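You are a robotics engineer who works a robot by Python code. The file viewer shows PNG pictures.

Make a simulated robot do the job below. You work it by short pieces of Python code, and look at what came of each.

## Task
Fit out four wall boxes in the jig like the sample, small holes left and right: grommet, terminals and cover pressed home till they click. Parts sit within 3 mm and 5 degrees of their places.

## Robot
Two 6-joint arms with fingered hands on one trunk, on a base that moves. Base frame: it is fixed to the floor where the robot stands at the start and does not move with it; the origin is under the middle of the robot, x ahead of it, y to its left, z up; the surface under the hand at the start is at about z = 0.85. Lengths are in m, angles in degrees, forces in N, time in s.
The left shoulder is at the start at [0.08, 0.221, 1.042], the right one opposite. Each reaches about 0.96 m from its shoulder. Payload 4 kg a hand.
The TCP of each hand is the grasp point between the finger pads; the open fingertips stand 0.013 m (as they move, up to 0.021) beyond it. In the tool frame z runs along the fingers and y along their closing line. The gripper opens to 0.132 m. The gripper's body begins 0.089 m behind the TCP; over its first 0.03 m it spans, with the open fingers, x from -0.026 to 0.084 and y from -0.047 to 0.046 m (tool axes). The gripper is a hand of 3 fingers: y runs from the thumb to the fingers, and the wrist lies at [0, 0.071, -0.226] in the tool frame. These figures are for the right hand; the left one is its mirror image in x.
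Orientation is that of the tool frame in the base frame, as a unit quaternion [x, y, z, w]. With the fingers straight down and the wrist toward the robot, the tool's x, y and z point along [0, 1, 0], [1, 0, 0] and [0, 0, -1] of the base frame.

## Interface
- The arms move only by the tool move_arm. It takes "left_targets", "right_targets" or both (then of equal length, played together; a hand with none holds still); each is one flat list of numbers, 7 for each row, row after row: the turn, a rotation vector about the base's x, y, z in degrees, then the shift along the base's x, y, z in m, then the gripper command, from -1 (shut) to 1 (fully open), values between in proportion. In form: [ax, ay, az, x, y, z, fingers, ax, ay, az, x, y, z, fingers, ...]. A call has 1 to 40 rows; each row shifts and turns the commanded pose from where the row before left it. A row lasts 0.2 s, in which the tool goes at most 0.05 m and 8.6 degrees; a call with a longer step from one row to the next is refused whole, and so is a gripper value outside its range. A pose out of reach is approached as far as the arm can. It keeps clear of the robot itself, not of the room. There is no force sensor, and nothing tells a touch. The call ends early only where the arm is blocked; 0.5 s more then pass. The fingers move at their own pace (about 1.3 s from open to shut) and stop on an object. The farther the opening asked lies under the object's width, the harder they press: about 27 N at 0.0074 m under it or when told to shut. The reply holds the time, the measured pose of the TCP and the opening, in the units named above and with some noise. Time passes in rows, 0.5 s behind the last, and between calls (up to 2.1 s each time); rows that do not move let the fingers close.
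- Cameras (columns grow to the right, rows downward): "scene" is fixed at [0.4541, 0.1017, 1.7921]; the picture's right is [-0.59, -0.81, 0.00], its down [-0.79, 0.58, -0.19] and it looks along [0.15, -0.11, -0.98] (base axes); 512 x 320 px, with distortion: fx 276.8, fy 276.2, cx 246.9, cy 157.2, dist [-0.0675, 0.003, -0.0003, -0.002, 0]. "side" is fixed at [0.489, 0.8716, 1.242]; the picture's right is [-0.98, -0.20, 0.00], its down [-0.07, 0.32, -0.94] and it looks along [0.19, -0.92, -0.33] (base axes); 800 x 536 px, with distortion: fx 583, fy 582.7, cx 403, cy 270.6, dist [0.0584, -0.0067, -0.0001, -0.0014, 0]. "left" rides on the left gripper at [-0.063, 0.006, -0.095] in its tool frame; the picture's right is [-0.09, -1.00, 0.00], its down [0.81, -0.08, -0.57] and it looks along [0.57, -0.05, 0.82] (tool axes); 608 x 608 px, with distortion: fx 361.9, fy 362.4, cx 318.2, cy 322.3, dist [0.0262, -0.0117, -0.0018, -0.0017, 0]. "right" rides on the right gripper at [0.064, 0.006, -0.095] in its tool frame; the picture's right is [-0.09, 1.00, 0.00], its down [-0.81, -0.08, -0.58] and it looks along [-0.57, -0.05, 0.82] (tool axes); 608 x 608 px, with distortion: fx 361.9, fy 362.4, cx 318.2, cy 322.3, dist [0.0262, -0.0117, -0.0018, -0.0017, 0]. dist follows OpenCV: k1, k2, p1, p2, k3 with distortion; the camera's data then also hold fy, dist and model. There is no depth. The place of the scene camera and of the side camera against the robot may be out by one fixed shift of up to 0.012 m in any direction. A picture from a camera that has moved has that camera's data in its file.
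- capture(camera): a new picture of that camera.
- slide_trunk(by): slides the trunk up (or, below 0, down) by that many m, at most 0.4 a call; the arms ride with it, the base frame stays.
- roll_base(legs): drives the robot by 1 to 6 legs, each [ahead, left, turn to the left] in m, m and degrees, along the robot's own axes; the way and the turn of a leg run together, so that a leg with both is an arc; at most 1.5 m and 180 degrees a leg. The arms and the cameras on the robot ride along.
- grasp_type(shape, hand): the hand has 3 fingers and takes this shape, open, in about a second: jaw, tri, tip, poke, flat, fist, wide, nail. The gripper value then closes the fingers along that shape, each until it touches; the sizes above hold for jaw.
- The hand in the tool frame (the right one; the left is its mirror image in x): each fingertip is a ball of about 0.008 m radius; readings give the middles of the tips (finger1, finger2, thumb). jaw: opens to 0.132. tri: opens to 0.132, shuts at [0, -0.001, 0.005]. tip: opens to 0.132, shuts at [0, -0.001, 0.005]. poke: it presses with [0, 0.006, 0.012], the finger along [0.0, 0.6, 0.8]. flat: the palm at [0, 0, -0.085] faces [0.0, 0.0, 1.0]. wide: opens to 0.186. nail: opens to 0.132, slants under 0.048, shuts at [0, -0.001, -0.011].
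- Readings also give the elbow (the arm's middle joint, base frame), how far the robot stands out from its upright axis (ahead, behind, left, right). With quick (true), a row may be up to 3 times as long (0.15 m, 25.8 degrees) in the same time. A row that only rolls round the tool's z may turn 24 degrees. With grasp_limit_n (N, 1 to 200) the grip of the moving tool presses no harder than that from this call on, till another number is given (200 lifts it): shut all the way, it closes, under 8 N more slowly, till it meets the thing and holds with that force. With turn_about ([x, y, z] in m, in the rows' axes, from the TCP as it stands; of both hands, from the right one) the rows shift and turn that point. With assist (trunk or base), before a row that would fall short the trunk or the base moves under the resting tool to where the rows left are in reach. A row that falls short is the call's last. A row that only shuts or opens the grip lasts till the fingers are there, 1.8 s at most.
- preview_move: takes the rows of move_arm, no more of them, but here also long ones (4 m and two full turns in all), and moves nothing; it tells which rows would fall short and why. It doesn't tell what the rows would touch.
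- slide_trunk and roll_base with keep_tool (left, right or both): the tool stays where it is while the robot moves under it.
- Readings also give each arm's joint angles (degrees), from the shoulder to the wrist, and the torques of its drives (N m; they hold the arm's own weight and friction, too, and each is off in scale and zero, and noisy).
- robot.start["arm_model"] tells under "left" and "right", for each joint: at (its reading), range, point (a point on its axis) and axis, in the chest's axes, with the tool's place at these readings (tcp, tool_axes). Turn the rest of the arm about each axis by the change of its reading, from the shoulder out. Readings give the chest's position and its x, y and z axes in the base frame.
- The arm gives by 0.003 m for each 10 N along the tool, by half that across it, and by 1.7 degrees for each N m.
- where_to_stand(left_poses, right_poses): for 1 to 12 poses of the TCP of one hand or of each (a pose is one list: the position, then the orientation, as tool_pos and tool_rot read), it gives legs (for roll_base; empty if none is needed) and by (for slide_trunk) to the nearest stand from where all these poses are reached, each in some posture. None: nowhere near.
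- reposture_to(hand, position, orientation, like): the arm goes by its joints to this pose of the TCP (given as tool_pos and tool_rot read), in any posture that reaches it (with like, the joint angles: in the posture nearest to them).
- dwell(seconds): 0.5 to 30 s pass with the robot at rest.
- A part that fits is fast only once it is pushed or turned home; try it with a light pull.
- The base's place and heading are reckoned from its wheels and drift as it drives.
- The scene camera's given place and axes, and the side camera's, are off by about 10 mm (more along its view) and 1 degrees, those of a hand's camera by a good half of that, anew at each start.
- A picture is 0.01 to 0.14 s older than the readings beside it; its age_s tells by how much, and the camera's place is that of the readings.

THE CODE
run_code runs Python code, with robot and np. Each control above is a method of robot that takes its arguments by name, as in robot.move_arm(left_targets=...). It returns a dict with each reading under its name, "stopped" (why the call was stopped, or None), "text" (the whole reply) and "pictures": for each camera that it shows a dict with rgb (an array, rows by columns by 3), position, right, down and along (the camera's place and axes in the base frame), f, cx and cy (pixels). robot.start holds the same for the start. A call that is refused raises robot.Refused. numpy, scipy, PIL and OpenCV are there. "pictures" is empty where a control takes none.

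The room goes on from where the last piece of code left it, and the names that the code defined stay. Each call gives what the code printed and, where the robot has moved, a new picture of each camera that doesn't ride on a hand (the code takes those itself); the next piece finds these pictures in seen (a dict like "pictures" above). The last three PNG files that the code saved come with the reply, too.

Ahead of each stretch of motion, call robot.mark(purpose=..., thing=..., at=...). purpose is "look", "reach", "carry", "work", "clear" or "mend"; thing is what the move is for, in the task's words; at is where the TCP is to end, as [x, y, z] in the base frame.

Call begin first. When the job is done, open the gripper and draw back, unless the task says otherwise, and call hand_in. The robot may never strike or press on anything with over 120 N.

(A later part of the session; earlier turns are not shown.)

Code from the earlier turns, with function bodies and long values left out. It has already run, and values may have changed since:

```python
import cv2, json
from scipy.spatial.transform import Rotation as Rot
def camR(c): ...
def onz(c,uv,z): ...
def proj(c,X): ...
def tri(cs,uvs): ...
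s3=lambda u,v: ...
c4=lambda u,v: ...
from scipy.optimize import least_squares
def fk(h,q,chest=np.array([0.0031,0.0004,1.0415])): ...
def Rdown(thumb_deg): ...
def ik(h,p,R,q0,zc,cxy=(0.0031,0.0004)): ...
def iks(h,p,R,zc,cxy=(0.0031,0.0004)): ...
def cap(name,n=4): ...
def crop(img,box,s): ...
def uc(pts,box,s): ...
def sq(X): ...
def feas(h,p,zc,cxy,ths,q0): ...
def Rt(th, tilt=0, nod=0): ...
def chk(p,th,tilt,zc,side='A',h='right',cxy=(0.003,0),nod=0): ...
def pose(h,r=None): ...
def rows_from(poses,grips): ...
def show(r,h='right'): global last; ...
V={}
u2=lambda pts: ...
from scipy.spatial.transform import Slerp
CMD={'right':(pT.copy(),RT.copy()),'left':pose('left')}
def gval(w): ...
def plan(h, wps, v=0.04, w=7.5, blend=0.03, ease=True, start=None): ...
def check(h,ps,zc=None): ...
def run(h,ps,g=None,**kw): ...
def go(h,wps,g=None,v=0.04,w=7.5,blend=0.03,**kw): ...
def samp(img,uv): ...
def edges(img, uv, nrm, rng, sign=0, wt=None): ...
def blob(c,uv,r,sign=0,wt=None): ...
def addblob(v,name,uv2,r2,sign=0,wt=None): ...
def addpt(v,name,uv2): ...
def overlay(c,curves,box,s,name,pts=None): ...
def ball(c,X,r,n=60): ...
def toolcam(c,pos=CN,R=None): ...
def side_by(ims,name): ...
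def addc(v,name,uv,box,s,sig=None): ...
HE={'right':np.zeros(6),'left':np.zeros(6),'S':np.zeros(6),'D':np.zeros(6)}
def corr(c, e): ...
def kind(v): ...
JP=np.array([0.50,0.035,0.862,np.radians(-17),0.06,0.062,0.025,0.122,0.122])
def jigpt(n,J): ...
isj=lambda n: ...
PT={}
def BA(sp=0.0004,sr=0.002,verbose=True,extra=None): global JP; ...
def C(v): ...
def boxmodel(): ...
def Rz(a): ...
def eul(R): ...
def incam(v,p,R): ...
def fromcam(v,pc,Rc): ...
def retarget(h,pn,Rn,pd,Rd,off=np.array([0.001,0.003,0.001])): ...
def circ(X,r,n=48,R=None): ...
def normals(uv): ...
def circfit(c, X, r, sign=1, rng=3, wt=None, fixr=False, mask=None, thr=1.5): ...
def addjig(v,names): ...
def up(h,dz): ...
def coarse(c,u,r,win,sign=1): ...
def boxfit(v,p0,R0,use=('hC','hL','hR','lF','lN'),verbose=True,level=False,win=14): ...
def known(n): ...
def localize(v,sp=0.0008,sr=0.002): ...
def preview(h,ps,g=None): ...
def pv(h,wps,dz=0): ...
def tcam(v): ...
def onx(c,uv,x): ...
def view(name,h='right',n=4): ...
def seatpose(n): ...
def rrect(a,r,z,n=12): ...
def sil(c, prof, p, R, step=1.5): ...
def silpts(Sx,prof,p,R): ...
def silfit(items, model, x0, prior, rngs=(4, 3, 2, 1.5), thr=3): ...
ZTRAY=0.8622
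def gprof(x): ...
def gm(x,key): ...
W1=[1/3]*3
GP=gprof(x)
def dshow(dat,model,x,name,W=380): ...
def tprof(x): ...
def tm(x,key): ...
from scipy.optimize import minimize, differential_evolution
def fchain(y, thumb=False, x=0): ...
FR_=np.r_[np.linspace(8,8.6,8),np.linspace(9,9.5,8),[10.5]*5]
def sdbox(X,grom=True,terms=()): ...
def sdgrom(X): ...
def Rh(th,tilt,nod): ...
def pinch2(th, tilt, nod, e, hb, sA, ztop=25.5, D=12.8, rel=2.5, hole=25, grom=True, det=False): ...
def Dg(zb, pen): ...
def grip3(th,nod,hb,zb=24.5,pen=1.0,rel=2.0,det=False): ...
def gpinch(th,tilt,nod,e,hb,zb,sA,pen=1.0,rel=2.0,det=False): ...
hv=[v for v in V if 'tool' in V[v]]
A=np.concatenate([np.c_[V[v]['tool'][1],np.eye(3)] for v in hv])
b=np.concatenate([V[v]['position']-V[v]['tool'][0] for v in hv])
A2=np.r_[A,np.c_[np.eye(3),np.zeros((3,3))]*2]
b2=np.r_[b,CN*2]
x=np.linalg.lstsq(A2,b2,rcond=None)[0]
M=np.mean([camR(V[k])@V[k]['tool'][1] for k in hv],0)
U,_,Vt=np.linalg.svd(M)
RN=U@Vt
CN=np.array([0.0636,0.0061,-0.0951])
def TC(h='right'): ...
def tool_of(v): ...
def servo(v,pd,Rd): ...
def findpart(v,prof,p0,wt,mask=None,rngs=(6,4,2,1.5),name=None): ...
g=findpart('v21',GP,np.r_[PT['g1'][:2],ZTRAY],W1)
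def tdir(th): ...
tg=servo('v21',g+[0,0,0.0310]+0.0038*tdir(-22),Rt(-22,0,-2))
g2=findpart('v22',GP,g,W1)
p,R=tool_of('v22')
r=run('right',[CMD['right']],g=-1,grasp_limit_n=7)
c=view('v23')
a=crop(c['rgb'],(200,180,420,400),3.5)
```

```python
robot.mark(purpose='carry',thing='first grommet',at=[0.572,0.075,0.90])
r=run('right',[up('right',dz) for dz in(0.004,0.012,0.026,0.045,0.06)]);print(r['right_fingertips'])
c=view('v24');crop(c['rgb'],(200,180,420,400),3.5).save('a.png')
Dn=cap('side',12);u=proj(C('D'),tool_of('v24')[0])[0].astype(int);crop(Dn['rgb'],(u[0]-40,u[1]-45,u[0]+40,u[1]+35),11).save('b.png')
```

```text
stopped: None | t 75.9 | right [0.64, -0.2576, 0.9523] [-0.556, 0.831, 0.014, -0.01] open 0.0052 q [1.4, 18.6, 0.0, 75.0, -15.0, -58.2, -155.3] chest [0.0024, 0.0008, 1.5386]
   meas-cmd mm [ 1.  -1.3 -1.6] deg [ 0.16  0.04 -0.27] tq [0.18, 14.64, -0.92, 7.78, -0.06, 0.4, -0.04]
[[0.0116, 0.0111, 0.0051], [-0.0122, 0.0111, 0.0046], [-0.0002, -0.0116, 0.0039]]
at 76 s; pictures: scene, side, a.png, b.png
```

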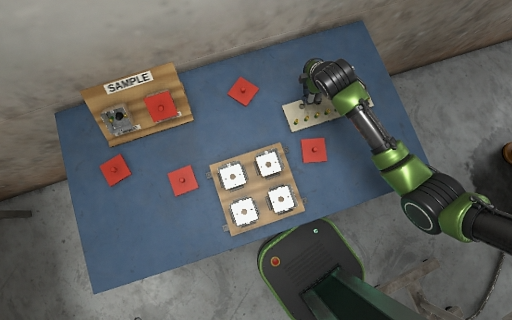

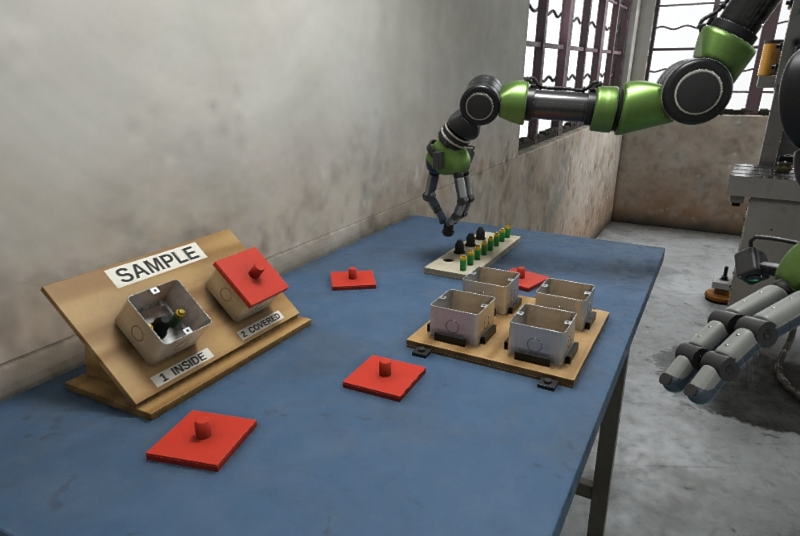

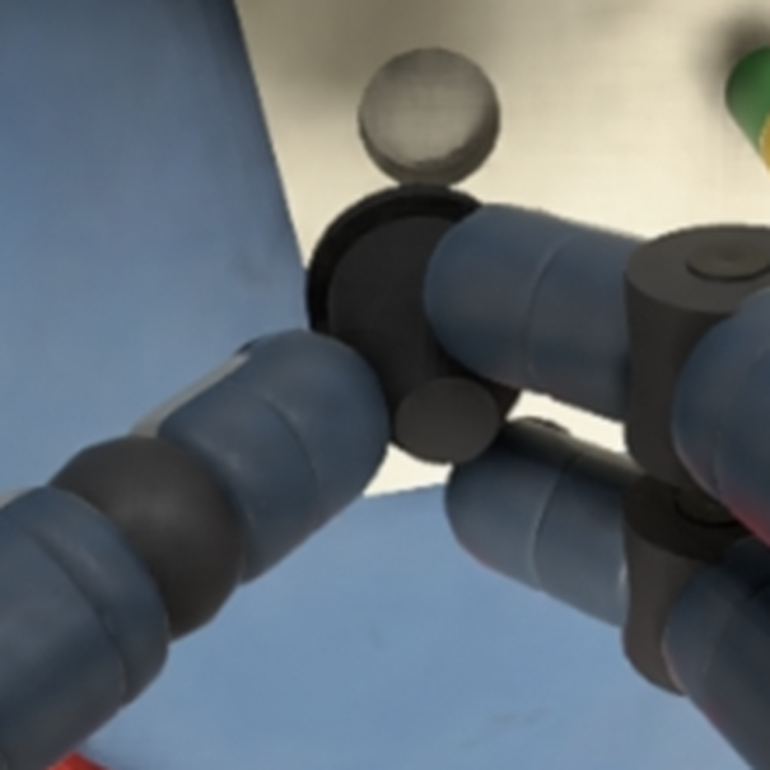

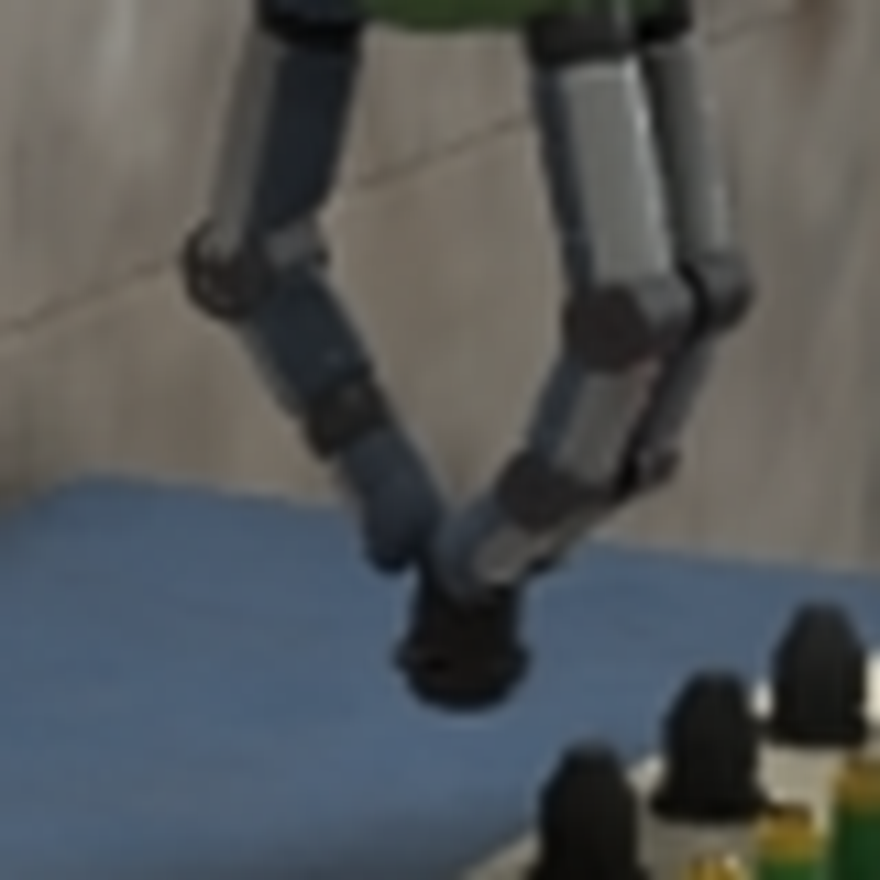

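```python
def axR(a,b): return Rot.from_rotvec([a,b,0]).as_matrix()
def darkmask(c):
    def m(Sx):
        q=samp(c['rgb'],Sx[:,3:5]-3.0*Sx[:,5:7]);q2=samp(c['rgb'],Sx[:,3:5]+3.5*Sx[:,5:7])
        return (q.mean(1)<75)&(q[:,2]-q[:,0]<9)&(q2.mean(1)>q.mean(1)+14)
    return m
def gromfit(v,p0,R0,rngs=(5,4,2.5,1.5),name=None,zsd=0.001,asd=0.1,verbose=True):
    c=C(v);x=np.zeros(5);pz=lambda y:(p0+y[:3],axR(*y[3:])@R0)
    t=np.linspace(0,2*np.pi,50,endpoint=False);top=np.c_[GP[-1][0]*np.cos(t),GP[-1][0]*np.sin(t),0*t+GP[-1][1]]
    for rng in rngs:
        p,R=pz(x);Sx=sil(c,GP,p,R);Sx=Sx[darkmask(c)(Sx)]
        E,s=edges(c['rgb'],Sx[:,3:5],Sx[:,5:7],rng,1);ok=s>4;Sx=Sx[ok];E=E[ok]
        uv=proj(c,p+top@R.T);n=normals(uv);E2,s2=edges(c['rgb'],uv,n,min(rng,3),-1)
        q=samp(c['rgb'],uv+3*n);ok2=(s2>0.8)&(q.mean(1)<75)&(q[:,2]-q[:,0]<9)
        def f(y):
            p,R=pz(y)
            return np.r_[np.sum((proj(c,silpts(Sx,GP,p,R))-E)*Sx[:,5:7],1),np.sum((proj(c,p+top@R.T)-E2)*n,1)[ok2]*0.7,y[2]/zsd*0.6,y[3:]/asd*0.6]
        rr=least_squares(f,x,loss='cauchy',f_scale=0.4,x_scale=[1e-3]*3+[.03]*2);x=rr.x
    p,R=pz(x);tp,tR=tool_of(v)
    if verbose: print(v,'grommet',p,'axis',R[:,2].round(3),'lean %.1f'%np.degrees(np.arccos(R[2,2])),'in tool',(tR.T@(p-tp)*1000).round(2),(tR.T@R[:,2]).round(3),'res %.2f n %d %d'%(np.median(np.abs(rr.fun)),len(Sx),ok2.sum()))
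    if name is not None:
        uv=proj(c,silpts(Sx,GP,p,R));m=proj(c,p+R@[0,0,.012])[0].astype(int)
        im=overlay(c,[uv,(proj(c,p+top@R.T)[ok2],'lime')],np.r_[m-75,m+75],5,name or None)
    return p,R
def intool(v,p,R): tp,tR=tool_of(v);return tR.T@(p-tp),tR.T@R
def fromtool(v,pt,Rt_): tp,tR=tool_of(v);return tp+tR@pt,tR@Rt_
gh=intool('v22',g2,np.eye(3))
for v in('v22','v23','v24'): 
    o=gromfit(v,*fromtool(v,*gh),name='a.png');gh=intool(v,*o)
V['D2']=Dn;cD=corr(Dn,HE['D']);cD['rgb']=Dn['rgb']
def sm(x,key): return [(x[2]*0.85,-x[3]),(x[2],-x[3]+.0015),(x[2],0)]+GP,o[0]+x[0]*cD['right']+x[1]*cD['down'],o[1]
x,sd,res,n,dat=silfit([(cD,0,W1,lambda Sx:(Sx[:,0]<5)|((Sx[:,0]==5)&(Sx[:,1]<0.5)))],sm,[0,0,.0095,.006],[.003,.002,.002,.003],(2,1.5,1))
print(x*1000,sd*1000,res,n);dshow(dat,sm,x,'b.png',600)
o2=circfit(C('v24'),np.r_[g2[:2],ZTRAY],0.0105,1);print('tray hole',o2)
```

```text
v22 grommet [ 0.6339 -0.2571  0.8632] axis [-0.001  0.     1.   ] lean 0.1 in tool [-0.15  3.7  29.55] [-0.     0.033 -0.999] res 0.07 n 211 19
v23 grommet [ 0.6346 -0.258   0.863 ] axis [-0.001  0.009  1.   ] lean 0.5 in tool [ 0.38  2.17 29.33] [-0.009  0.038 -0.999] res 0.06 n 84 29
v24 grommet [ 0.6382 -0.2593  0.9203] axis [-0.062  0.062  0.996] lean 5.0 in tool [ 0.9   0.69 29.98] [-0.034  0.114 -0.993] res 0.09 n 86 27
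[1.748  0.2298 9.3957 5.7809] [0.3156 0.4999 0.7278 0.734 ] 0.13505628675906006 33
tray hole (array([322.232 , 213.9669]), np.float64(0.010660317105913857), 0.058289321418599674, np.float64(0.8958333333333334), array([ 0.6351, -0.2577,  0.8622]))
at 76 s; pictures: a.png, b.png
```

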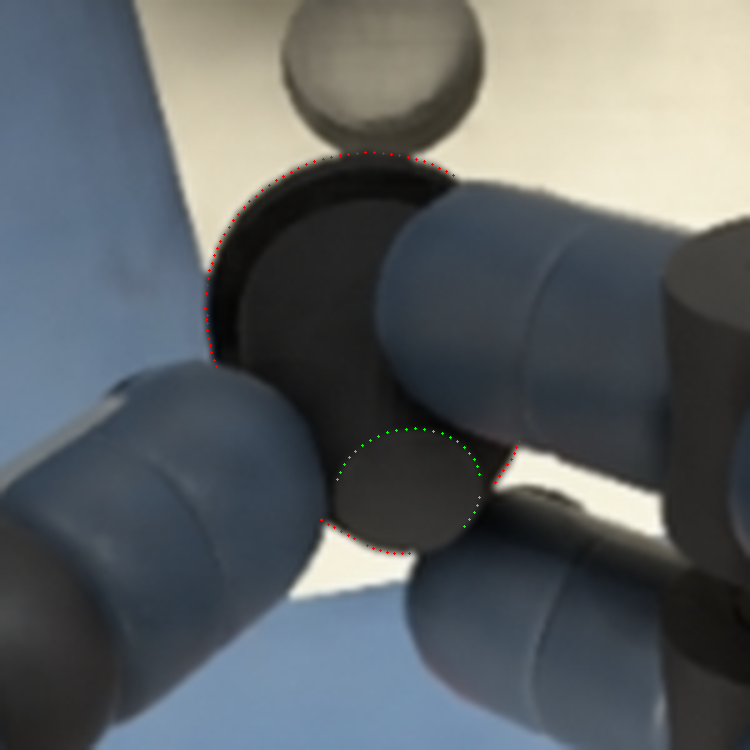

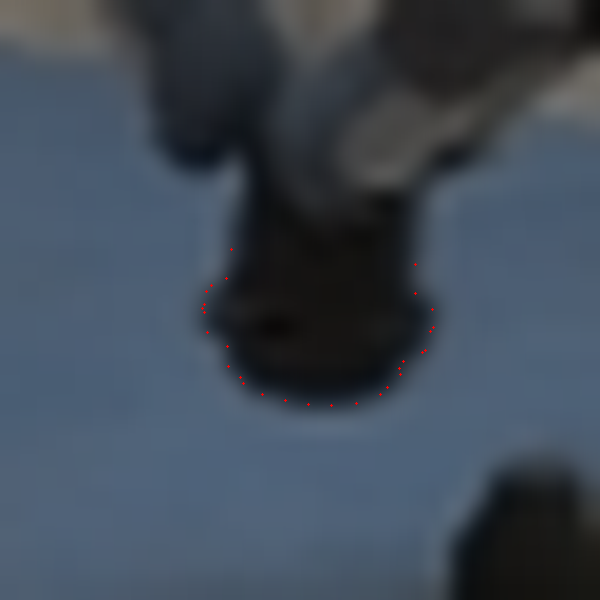

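```python
tc=corr(toolcam(V['v24'],CN,RN),HE['right'])
print('DIP',onx(tc,uc([(731,261)],(200,180),3.5),0.022),fchain(11.1)[7],'thumb DIP',onx(tc,uc([(150,535)],(200,180),3.5),0.0),fchain(11.6,True)[7])
crop(V['v24']['rgb'],(0,0,608,608),2).save('a.png')
def clear_at(Rw,o,sT,sA,sB,grom=False,terms=()):
    return [float((sdbox(o+fchain(s,t,x)@Rw.T,grom,terms)-FR_).min()) for s,t,x in((sT,True,0),(sA,False,12),(sB,False,-12))]
def gplace(th,tilt,nod,hb,gh,sT=11.6,sF=11.1,rel=1.5):
    Rw=Rh(th,tilt,nod);ax=Rw@gh[1][:,2];tip=Rw@(gh[0]*1000)-6*ax
    o=np.array([0,0,hb-6.])-tip
    return Rw,o,np.degrees(np.arccos(ax[2])),np.array([clear_at(Rw,o,sT+k,sF+k,sF+k) for k in(0,rel)])
for hb in(7,5):
  for lim in(0.5,2,4):
    def cost(x):
        _,_,l,cl=gplace(*x,hb,gh);return -cl.min()+2*max(0,l-lim)
    rr=differential_evolution(cost,[(-70,-40),(-8,8),(-12,4)],seed=1,maxiter=20,popsize=8,polish=False)
    Rw,o_,l,cl=gplace(*rr.x,hb,gh);print(hb,lim,rr.x.round(1),o_.round(1),round(l,1),cl.round(1).tolist())
```

```text
DIP [[ 0.022   0.0265 -0.014 ]] [  0.      28.5804 -13.3727] thumb DIP [[ 0.     -0.0222 -0.0127]] [  0.     -24.4722 -11.8071]
7 0.5 [-53.6  -1.6  -6.2] [ 2.4 -3.1 36.7] 0.5 [[-0.8, -1.5, 3.3], [-1.5, -1.5, 2.6]]
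7 2 [-53.9  -0.3  -5.5] [ 2.8 -2.2 36.8] 2.0 [[0.4, -0.2, 1.9], [-0.3, -0.3, 1.2]]
7 4 [-51.1   2.   -6.3] [ 4.3 -1.6 36.7] 4.0 [[1.3, 0.8, 1.4], [0.7, 0.7, 0.7]]
5 0.5 [-51.8  -1.6  -6.2] [ 2.5 -3.  34.7] 0.5 [[-1.7, -2.3, 2.8], [-2.3, -2.2, 2.1]]
5 2 [-52.6  -0.5  -5.2] [ 2.6 -2.1 34.8] 2.0 [[-0.4, -1.0, 1.2], [-1.0, -0.7, 0.5]]
5 4 [-49.9   1.9  -6.3] [ 4.3 -1.5 34.7] 3.9 [[0.7, 0.1, 0.7], [0.1, 0.1, 0.1]]
at 76 s; pictures: a.png
```

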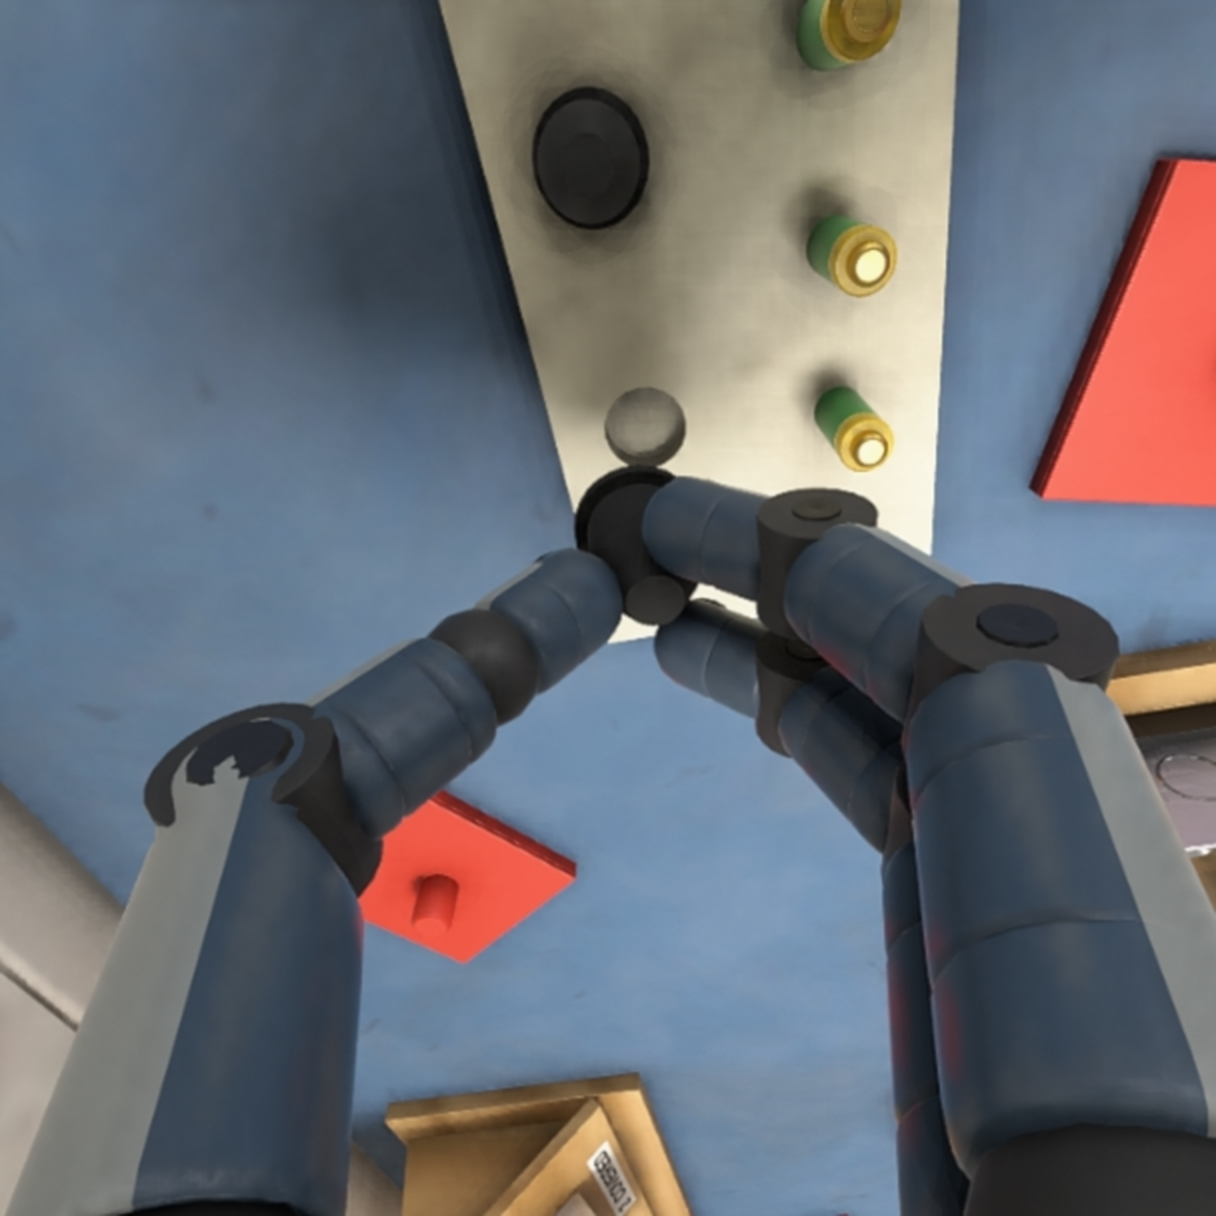

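```python
fp=onx(tc,u2([(1018,623)]),0.023)[0]*1000;tp_=onx(tc,u2([(240,753)]),0.011)[0]*1000;print(fp,tp_)
def fchain(y,thumb=False,x=0):
    if thumb:
        ys=[11.6,21.5,43,75];d=np.array([y+np.interp(y,ys,[10.7,10.9,6,-5]),np.interp(y,ys,[-12.7,-13.4,-15.5,-16])]);p=np.array([y+np.interp(y,ys,[-tp_[1]-11.6,29.5,14,-19]),np.interp(y,ys,[tp_[2],-43.7,-48,-48])]);z=3.9
    else:
        ys=[11.1,21.5,43,64,74];d=np.array([y+np.interp(y,ys,[15.4,14.5,9.4,0,-7]),np.interp(y,ys,[-14,-15,-18.2,-21,-20.4])]);p=np.array([y+np.interp(y,ys,[fp[1]-11.1,25.9,12,-8,-18]),np.interp(y,ys,[fp[2],-45,-48.6,-49,-48.8])]);z=4.9
    Q=np.r_[np.linspace([y,z],d,8),np.linspace(d,p,9)[1:],np.linspace(p,[28,-92],6)[1:]]
    return np.c_[0*Q[:,0]+x,Q[:,0]*(-1 if thumb else 1),Q[:,1]]
for hb in(5,3):
  for lim in(1,2.5):
    def cost(x):
        _,_,l,cl=gplace(*x,hb,gh);return -cl.min()+2*max(0,l-lim)
    rr=differential_evolution(cost,[(-70,-40),(-8,8),(-12,4)],seed=1,maxiter=20,popsize=8,polish=False)
    Rw,o_,l,cl=gplace(*rr.x,hb,gh);print(hb,lim,rr.x.round(1),o_.round(1),round(l,1),cl.round(1).tolist())
JY=np.degrees(JP[3])
for zc in(1.54,1.51):
    print(zc,[(n,chk(jigpt(n+'_hC',JP)+[0,0,z],JY-54,0,zc,nod=-5)) for n in('NR','NL','FR','FL') for z in(0.035,0.09)])
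```

```text
[ 23.      39.1624 -44.1488] [ 11.     -42.4624 -41.5042]
5 1 [-55.3  -1.2  -5.9] [ 2.4 -2.8 34.8] 1.0 [[0.2, -0.7, 3.9], [-0.7, -0.6, 2.9]]
5 2.5 [-56.6  -0.4  -4.6] [ 2.3 -1.9 34.8] 2.5 [[1.4, 0.6, 2.4], [0.6, 0.8, 1.3]]
3 1 [-53.2  -1.1  -6.1] [ 2.6 -2.8 32.7] 1.0 [[-0.4, -1.5, 3.4], [-1.4, -1.3, 2.5]]
3 2.5 [-54.   -0.1  -4.9] [ 2.7 -1.9 32.8] 2.5 [[0.9, -0.1, 1.7], [-0.0, 0.0, 0.8]]
1.54 [('NR', 'ok [-39, 6, 83, -33, -100, -73] el 1.17'), ('NR', 'ok [-39, 5, 93, -34, -108, -78] el 1.17'), ('NL', 'ok [-47, 25, 57, -31, -98, -62] el 1.22'), ('NL', 'ok [-47, 23, 69, -32, -107, -68] el 1.21'), ('FR', 'ok [-27, 19, 66, -35, -90, -80] el 1.20'), ('FR', 'ok [-27, 18, 77, -35, -98, -86] el 1.19'), ('FL', 'ok [-36, 44, 22, -34, -80, -63] el 1.30'), ('FL', 'ok [-36, 36, 47, -33, -94, -72] el 1.26')]
1.51 [('NR', 'ok [-39, 5, 89, -34, -105, -76] el 1.14'), ('NR', 'ok [-39, 6, 98, -36, -112, -81] el 1.14'), ('NL', 'ok [-47, 23, 64, -31, -103, -65] el 1.18'), ('NL', 'ok [-47, 23, 74, -33, -111, -71] el 1.18'), ('FR', 'ok [-27, 18, 72, -35, -95, -83] el 1.17'), ('FR', 'ok [-27, 18, 81, -35, -102, -89] el 1.16'), ('FL', 'ok [-36, 38, 39, -33, -89, -69] el 1.24'), ('FL', 'ok [-36, 35, 54, -34, -99, -76] el 1.22')]
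at 76 s; pictures: none, as the robot has not moved
```

```python
BOX={n:seatpose(n) for n in('FL','FR','NL','NR')}
def wpose(n,Rw,o): p,R=BOX[n];return p+R@o/1000,R@Rw
CO=np.array([0.0006,0.0024,0.0012])   # command = wanted + CO, from the last views
Rw,o_,l,cl=gplace(-54.5,0,-4.9,3,gh)
pd,Rd=wpose('FR',Rw,o_)
ps=plan('right',[((0.60,-0.18,0.968),Slerp([0,1],Rot.from_matrix([CMD['right'][1],Rd]))(0.35).as_matrix()),(pd+CO+[0,0,0.07],Rd),(pd+CO+[0,0,0.03],Rd)],v=0.035,blend=0.02)
check('right',ps)
robot.mark(purpose='carry',thing='first grommet',at=(pd+CO).tolist())
r=run('right',ps);print(r['right_fingertips'])
c=view('v25');crop(c['rgb'],(0,0,608,608),2).save('a.png')
o=gromfit('v25',*fromtool('v25',*gh),name='b.png')
```

```text
ik err 0.0000 min [ -27.   15.   72.  -35.  -98. -149.] max [ -1.  18.  83. -19. -62. -83.]
stopped: None | t 78.3 | right [0.5382, -0.0424, 0.9266] [-0.163, 0.986, 0.04, -0.009] open 0.0044 q [-27.3, 18.4, 0.0, 71.7, -35.0, -95.1, -83.2] chest [0.0034, 0.0003, 1.5395]
   meas-cmd mm [ 0.  -0.9 -0.5] deg [-0.28  0.19  0.03] tq [-1.0, 13.96, -1.51, 6.04, -0.23, 0.09, 0.1]
[[0.0121, 0.0093, 0.0052], [-0.012, 0.0102, 0.0043], [-0.0002, -0.0116, 0.0039]]
v25 grommet [ 0.5357 -0.0409  0.8959] axis [0.032 0.032 0.999] lean 2.6 in tool [ 0.71  0.63 30.61] [-0.037  0.101 -0.994] res 0.11 n 80 22
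at 78 s; pictures: scene, side, a.png, b.png
```

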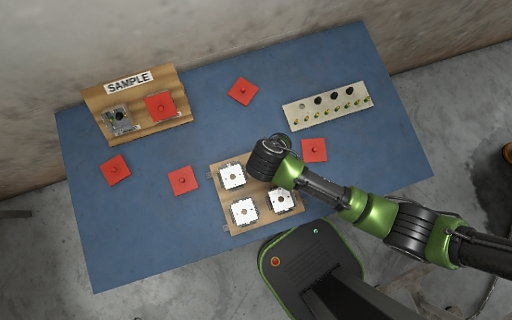

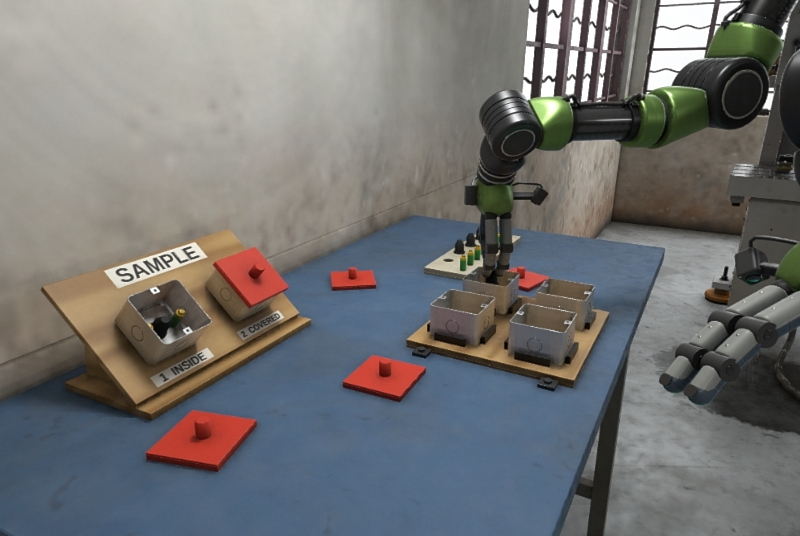

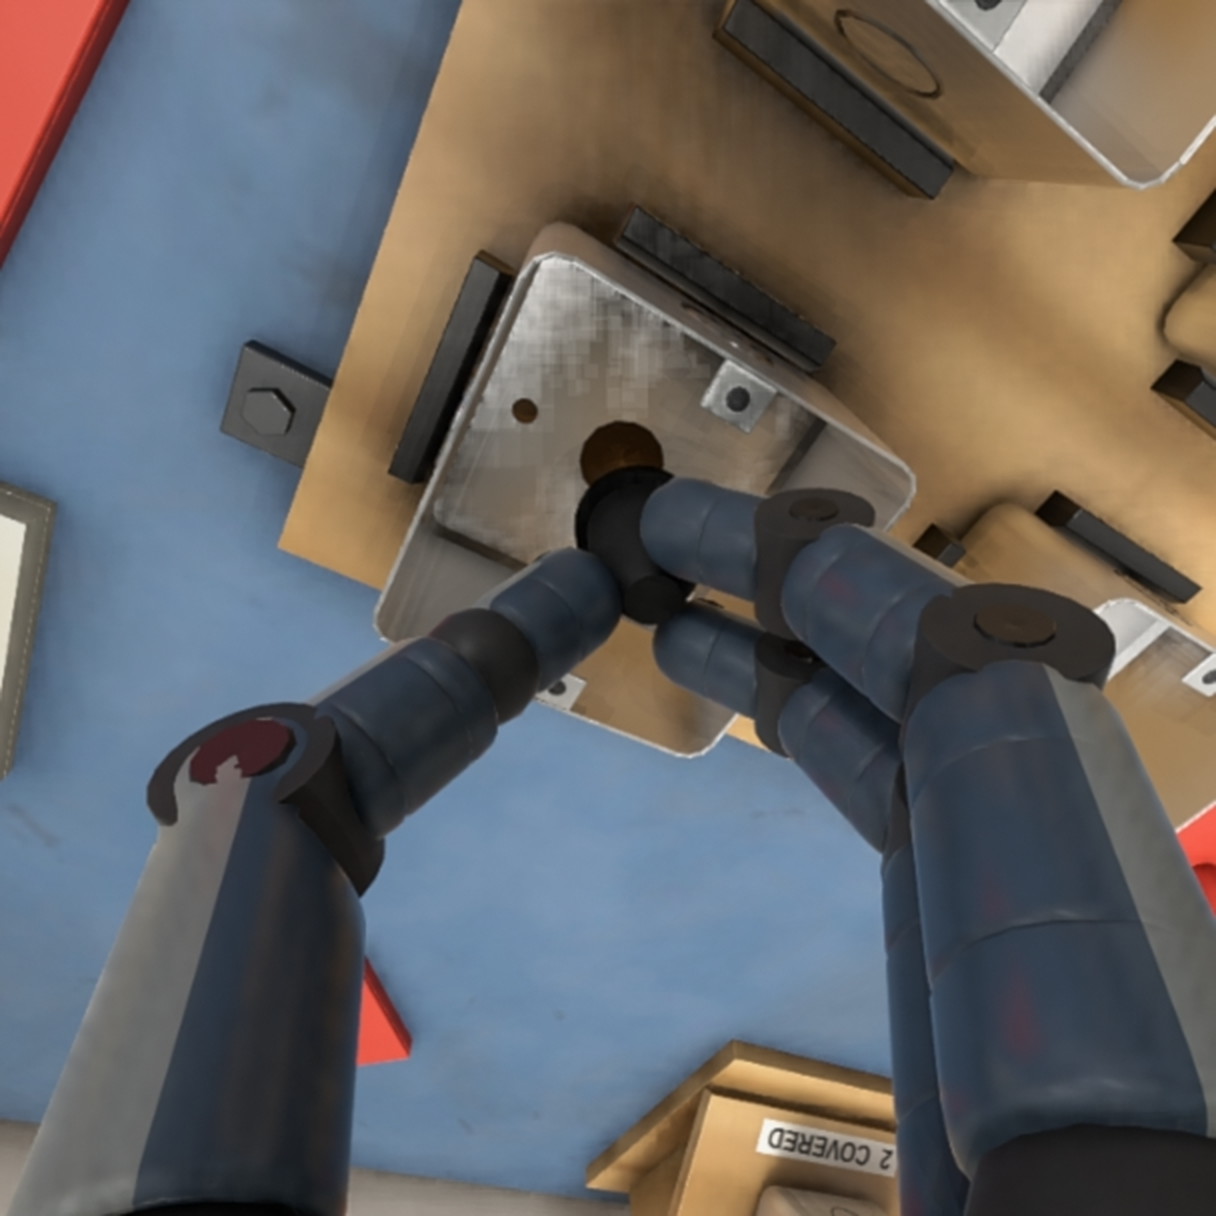

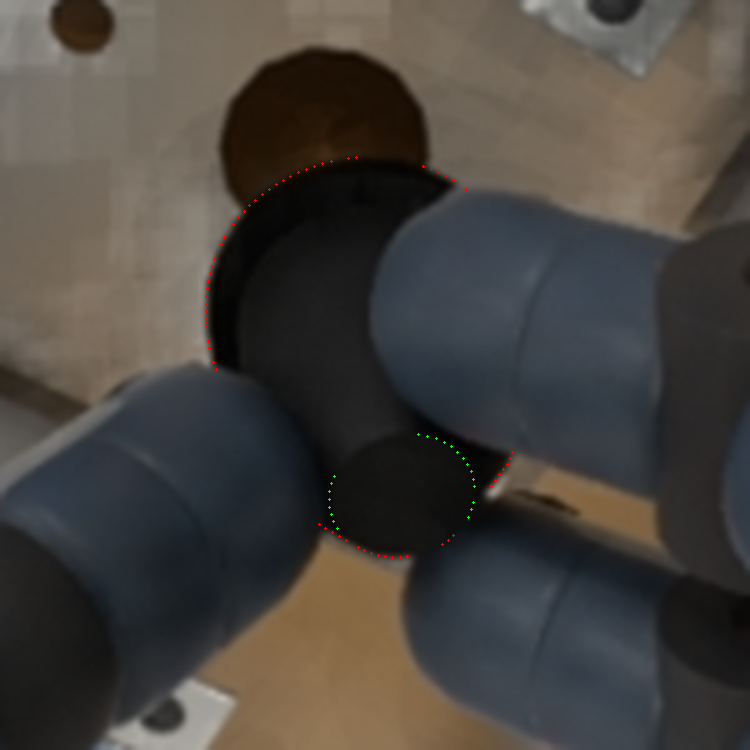

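```python
def occ_mask(v,extra=()):
    c=C(v);h=kind(v);tc=TC(h);M=np.zeros((608,608),np.uint8);ft=np.array(V[v]['read'][h+'_fingertips'])*1000
    for k,(t,th_) in enumerate(zip(ft,(False,False,True))):
        Q=fchain(abs(t[1]),th_,0 if th_ else np.sign(t[0])*12)/1000;rad=np.r_[np.linspace(9,11.5,8),np.linspace(12,14.5,8),[14.5]*5]/1000
        Bs=[proj(tc,ball(tc,q,r_,16)) for q,r_ in zip(Q[:-2],rad)]
        for a,b in zip(Bs[:-1],Bs[1:]): cv2.fillConvexPoly(M,cv2.convexHull(np.clip(np.r_[a,b],-2000,2000).astype(np.int32)),1)
    for prof,p,R in extra:
        for (r0,z0),(r1,z1) in zip(prof[:-1],prof[1:]):
            uv=proj(c,np.r_[circ(p+R@[0,0,z0],r0,24,R),circ(p+R@[0,0,z1],r1,24,R)]);cv2.fillConvexPoly(M,cv2.convexHull(uv.round().astype(np.int32)),1)
    return cv2.dilate(M,np.ones((7,7),np.uint8))
def boxcurves():
    o=[]
    for n,ctr,r_,m in[('hC',(0,0,0),.0099,48),('hL',(0,.025,0),.00278,20),('hR',(0,-.025,0),.00278,20),('lF',(.0324,0,.049),.00192,16),('lN',(-.0324,0,.049),.00192,16)]:
        t=np.linspace(0,2*np.pi,m,endpoint=False);d=np.c_[np.cos(t),np.sin(t),0*t];o.append((n,np.array(ctr)+r_*d,d))
    for k in range(4):
        ys=np.r_[np.linspace(-.031,-.007,12),np.linspace(.007,.031,12)];o.append(('rim',np.c_[0*ys+.0370,ys,0*ys+.0491]@Rz(90*k).T,np.tile(Rz(90*k)[:,0],(24,1))))
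    return o
BC=boxcurves()
def ridge(img,uv,nrm,rng):
    from scipy.ndimage import gaussian_filter1d
    ts=np.arange(-rng-4,rng+4.01,0.25);tan=np.c_[-nrm[:,1],nrm[:,0]]
    Pf=sum(samp(img,uv[:,None]+k*tan[:,None]+ts[None,:,None]*nrm[:,None]) for k in(-2,-1,0,1,2)).mean(2)/5
    g=gaussian_filter1d(Pf,2.5,axis=1);sc=np.minimum(g[:,12:-12]-g[:,:-24],g[:,12:-12]-g[:,24:]);l=-gaussian_filter1d(Pf,5,axis=1,order=2)[:,12:-12]
    i=l[:,4:-4].argmax(1)+4;k=np.arange(len(uv))
    return uv+ts[12:-12][i][:,None]*nrm,np.where((i>4)&(i<l.shape[1]-5),sc[k,i],0)
def boxloc(v,n,extra=(),name=None,rngs=(6,4,2.5,1.5),skip=(),zsd=0.0015,verbose=True):
    c=C(v);p0,R0=BOX[n];M=occ_mask(v,extra);x=np.zeros(4);pz=lambda y:(p0+y[:3],Rz(np.degrees(y[3]))@R0)
    for rng in rngs:
        p,R=pz(x);cb=R.T@(c['position']-p);Q=[];N=[];E=[];Wt=[];tag=[]
        for nm,X,d in BC:
            if nm in skip: continue
            uv=proj(c,p+X@R.T);tn=proj(c,p+(X+1e-4*np.cross([0,0,1],d))@R.T)-uv;nr=np.c_[tn[:,1],-tn[:,0]];nr/=np.linalg.norm(nr,axis=1,keepdims=True)
            nr*=np.sign(np.sum(nr*(proj(c,p+(X+1e-4*d)@R.T)-uv),1))[:,None]
            ok=(uv>8).all(1)&(uv<600).all(1);iu=np.clip(uv.round().astype(int),0,607);ok&=M[iu[:,1],iu[:,0]]==0
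            if nm[0]=='h':
                Y=X+(cb-X)*(0.049/cb[2]);ok&=(np.abs(Y[:,:2]).max(1)<0.0355)&~((np.abs(Y[:,0])>0.0265)&(np.abs(Y[:,1])<0.006))
            if nm=='rim': e,s=ridge(c['rgb'],uv,nr,rng);ok&=s>12
            else: e,s=edges(c['rgb'],uv,nr,min(rng,3.5) if nm!='hC' else rng,1);ok&=s>4
            Q.append(X[ok]);N.append(nr[ok]);E.append(e[ok]);Wt+=[0.45 if nm=='rim' else 1]*ok.sum();tag+=[nm]*ok.sum()
        Q,N,E,Wt,tag=np.concatenate(Q),np.concatenate(N),np.concatenate(E),np.array(Wt),np.array(tag)
        def f(y):
            p,R=pz(y);return np.r_[np.sum((proj(c,p+Q@R.T)-E)*N,1)*Wt,0.3*y[2]/zsd,0.3*y[3]/0.02]
        rr=least_squares(f,x,loss='cauchy',f_scale=0.3 if rng<3 else 1.0,x_scale=[1e-3]*3+[.02]);x=rr.x
    p,R=pz(x);res=np.abs(rr.fun[:len(Q)]/Wt)
    if verbose: print(v,n,'box shift',(x[:3]*1000).round(2),'yaw %.2f'%np.degrees(x[3]),{t:(int((tag==t).sum()),round(float(np.median(res[tag==t])),2)) for t in sorted(set(tag))})
    if name:
        uv=proj(c,p+Q@R.T);lo=np.maximum(uv.min(0).astype(int)-20,0);hi=np.minimum(uv.max(0).astype(int)+20,608)
        overlay(c,[(uv[res<0.8],'lime'),(uv[res>=0.8],'red')],np.r_[lo,hi],1100/(hi-lo).max(),name)
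    return p,R
bp=boxloc('v25','FR',[(GP,*o)],'a.png')
gh=intool('v25',*o)
tip=o[0]-0.006*o[1][:,2];print('stub tip in box',(bp[1].T@(tip-bp[0])*1000).round(2))
```

```text
v25 FR box shift [-0.05 -0.83 -0.22] yaw 0.22 {np.str_('hC'): (26, 0.16), np.str_('hR'): (20, 0.1), np.str_('lN'): (16, 0.11), np.str_('rim'): (61, 0.24)}
stub tip in box [-0.3   1.06 26.96]
at 78 s; pictures: a.png
```

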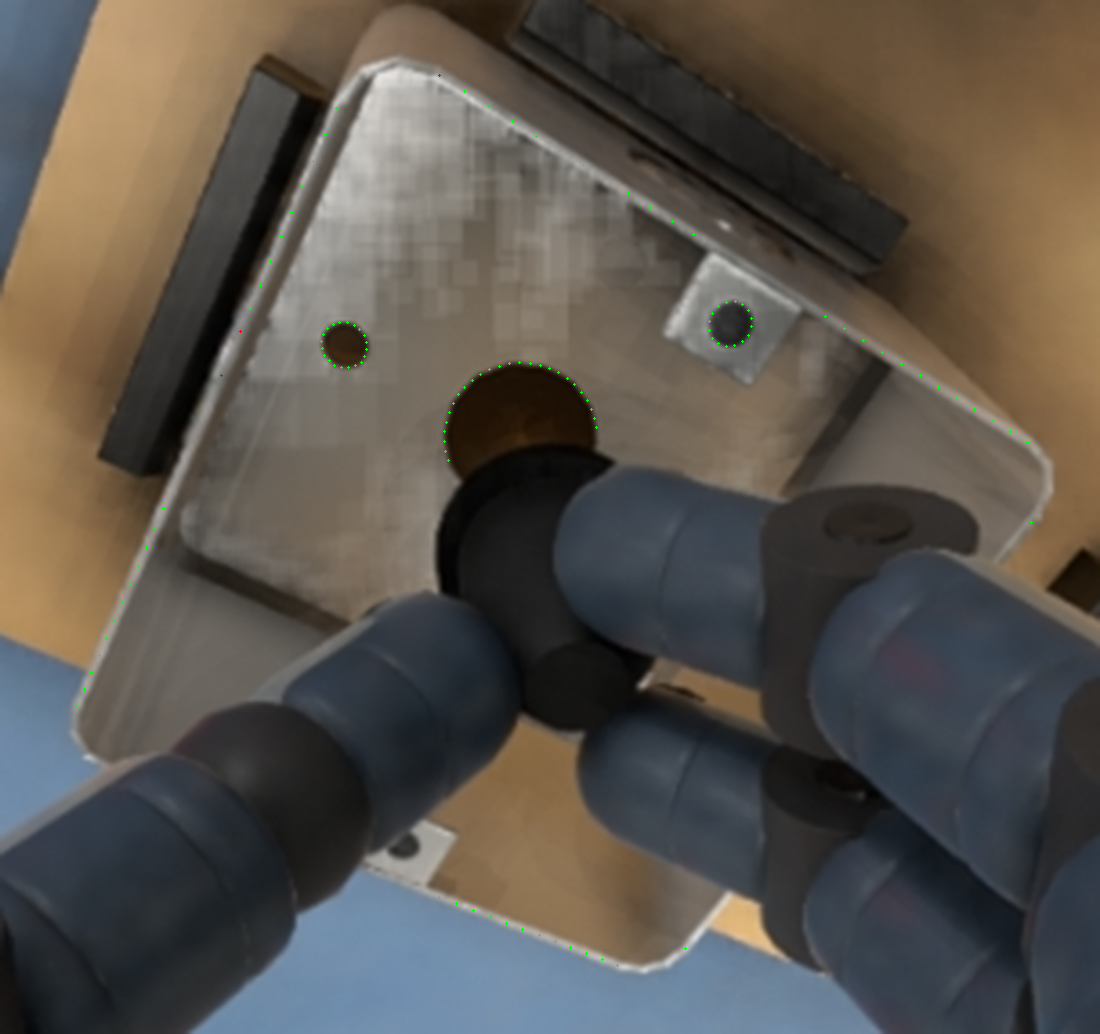

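```python
def shift(h,d): return (CMD[h][0]+np.asarray(d),CMD[h][1])
d=bp[0]+[0,0,0.002]-tip;print(d)
tg=shift('right',d)
r=run('right',[(tg[0]+[0,0,dz],tg[1]) for dz in(0.013,0.004,0)]);print(r['right_fingertips'])
c=view('v26');o=gromfit('v26',*fromtool('v26',*gh),name='b.png');bp=boxloc('v26','FR',[(GP,*o)],'a.png')
tip=o[0]-0.006*o[1][:,2];print('stub tip in box',(bp[1].T@(tip-bp[0])*1000).round(2))
```

```text
[-0.     -0.0011 -0.025 ]
stopped: None | t 79.2 | right [0.5401, -0.0428, 0.9011] [-0.163, 0.986, 0.042, -0.007] open 0.0044 q [-27.0, 18.8, 0.0, 66.9, -34.7, -91.0, -80.8] chest [0.0034, 0.0005, 1.5395]
   meas-cmd mm [ 2.  -0.2 -1.1] deg [-0.02 -0.    0.02] tq [-0.1, 13.78, -1.04, 5.94, -0.35, 0.16, -0.04]
[[0.0121, 0.0093, 0.0052], [-0.012, 0.0102, 0.0043], [-0.0002, -0.0116, 0.0039]]
v26 grommet [ 0.5361 -0.0429  0.8704] axis [0.029 0.026 0.999] lean 2.2 in tool [ 1.05  0.7  30.17] [-0.037  0.101 -0.994] res 0.13 n 79 28
v26 FR box shift [ 0.06 -1.08 -0.65] yaw 0.14 {np.str_('hR'): (20, 0.1), np.str_('lF'): (16, 0.1), np.str_('lN'): (16, 0.1), np.str_('rim'): (41, 0.25)}
stub tip in box [ 0.47 -0.52  1.92]
at 79 s; pictures: scene, side, b.png, a.png
```

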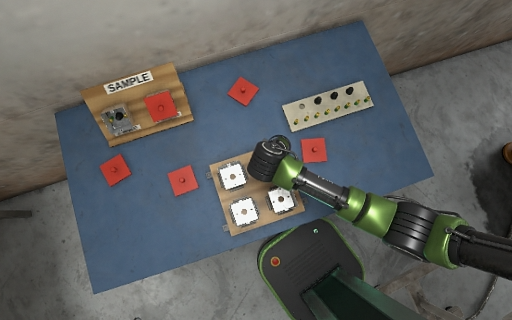

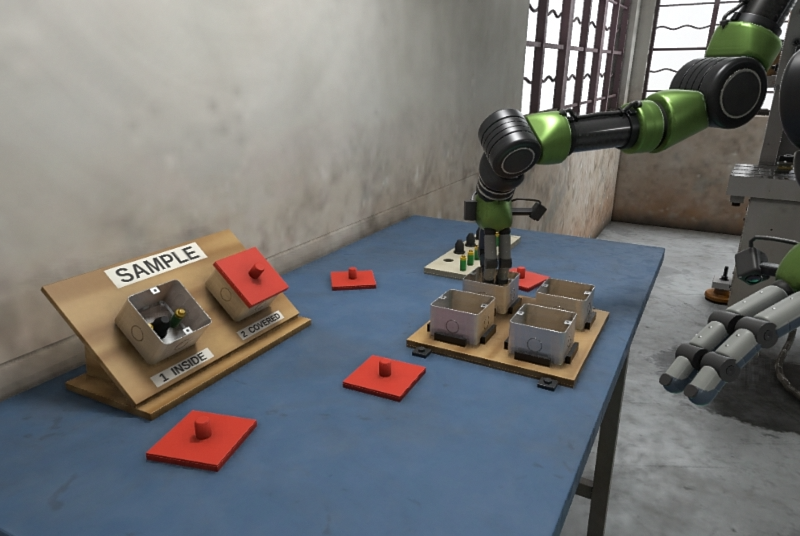

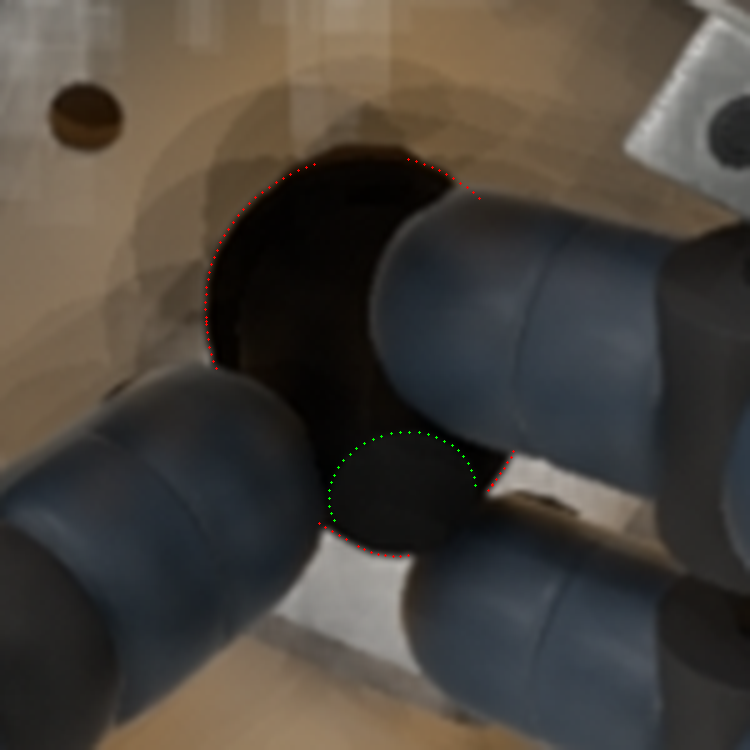

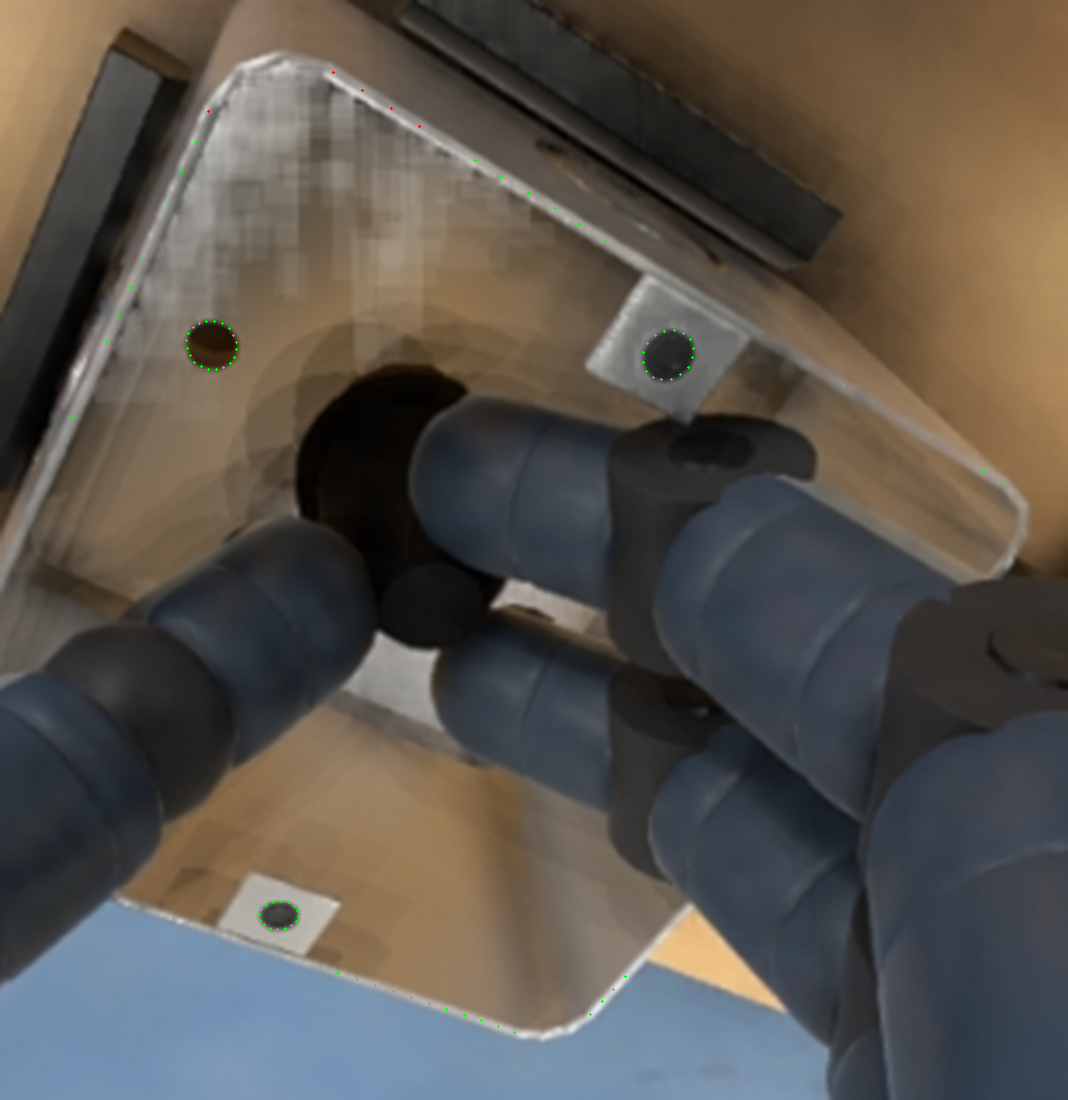

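```python
def gstate(v,n,name='a.png'):
    global gh
    o=gromfit(v,*fromtool(v,*gh),name='');bp=boxloc(v,n,[(GP,*o)],name);gh=intool(v,*o)
    tp,tR=tool_of(v);ft=np.abs(np.array(V[v]['read']['right_fingertips'])[:,1]*1000)
    print('   flange in box',(bp[1].T@(o[0]-bp[0])*1000).round(2),'tcp in box',(bp[1].T@(tp-bp[0])*1000).round(2),'finger room',np.round(clear_at(bp[1].T@tR,bp[1].T@(tp-bp[0])*1000,ft[2],ft[0],ft[1]),1),'tips',ft)
    return o,bp
robot.mark(purpose='work',thing='first grommet, into its hole',at=(CMD['right'][0]-[0,0,.008]).tolist())
d=bp[0]+[0,0,-0.003]-tip;tg=shift('right',d)
r=run('right',[(tg[0]+[0,0,dz],tg[1]) for dz in(0.003,0)])
view('v27');o,bp=gstate('v27','FR')
```

```text
stopped: None | t 80.2 | right [0.5395, -0.0423, 0.899] [-0.164, 0.986, 0.043, -0.006] open 0.0051 q [-27.1, 18.9, 0.0, 66.2, -34.7, -90.5, -80.4] chest [0.0016, 0.0011, 1.5409]
   meas-cmd mm [ 1.7 -0.3  1.7] deg [ 0.11 -0.1   0.13] tq [-0.39, 11.05, -1.37, 5.29, 0.16, 0.22, 0.05]
v27 grommet [ 0.5375 -0.0431  0.8684] axis [0.005 0.075 0.997] lean 4.3 in tool [ 0.95 -0.27 29.91] [-0.032  0.153 -0.988] res 0.11 n 78 26
v27 FR box shift [ 1.29 -0.87 -0.41] yaw -0.09 {np.str_('hR'): (20, 0.09), np.str_('lF'): (16, 0.07), np.str_('lN'): (16, 0.07), np.str_('rim'): (38, 0.25)}
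   flange in box [ 0.92 -0.63  5.64] tcp in box [ 2.95 -1.97 35.47] finger room [3.7 0.3 3.4] tips [ 9.3 10.2  9.5]
at 80 s; pictures: scene, side, a.png
```

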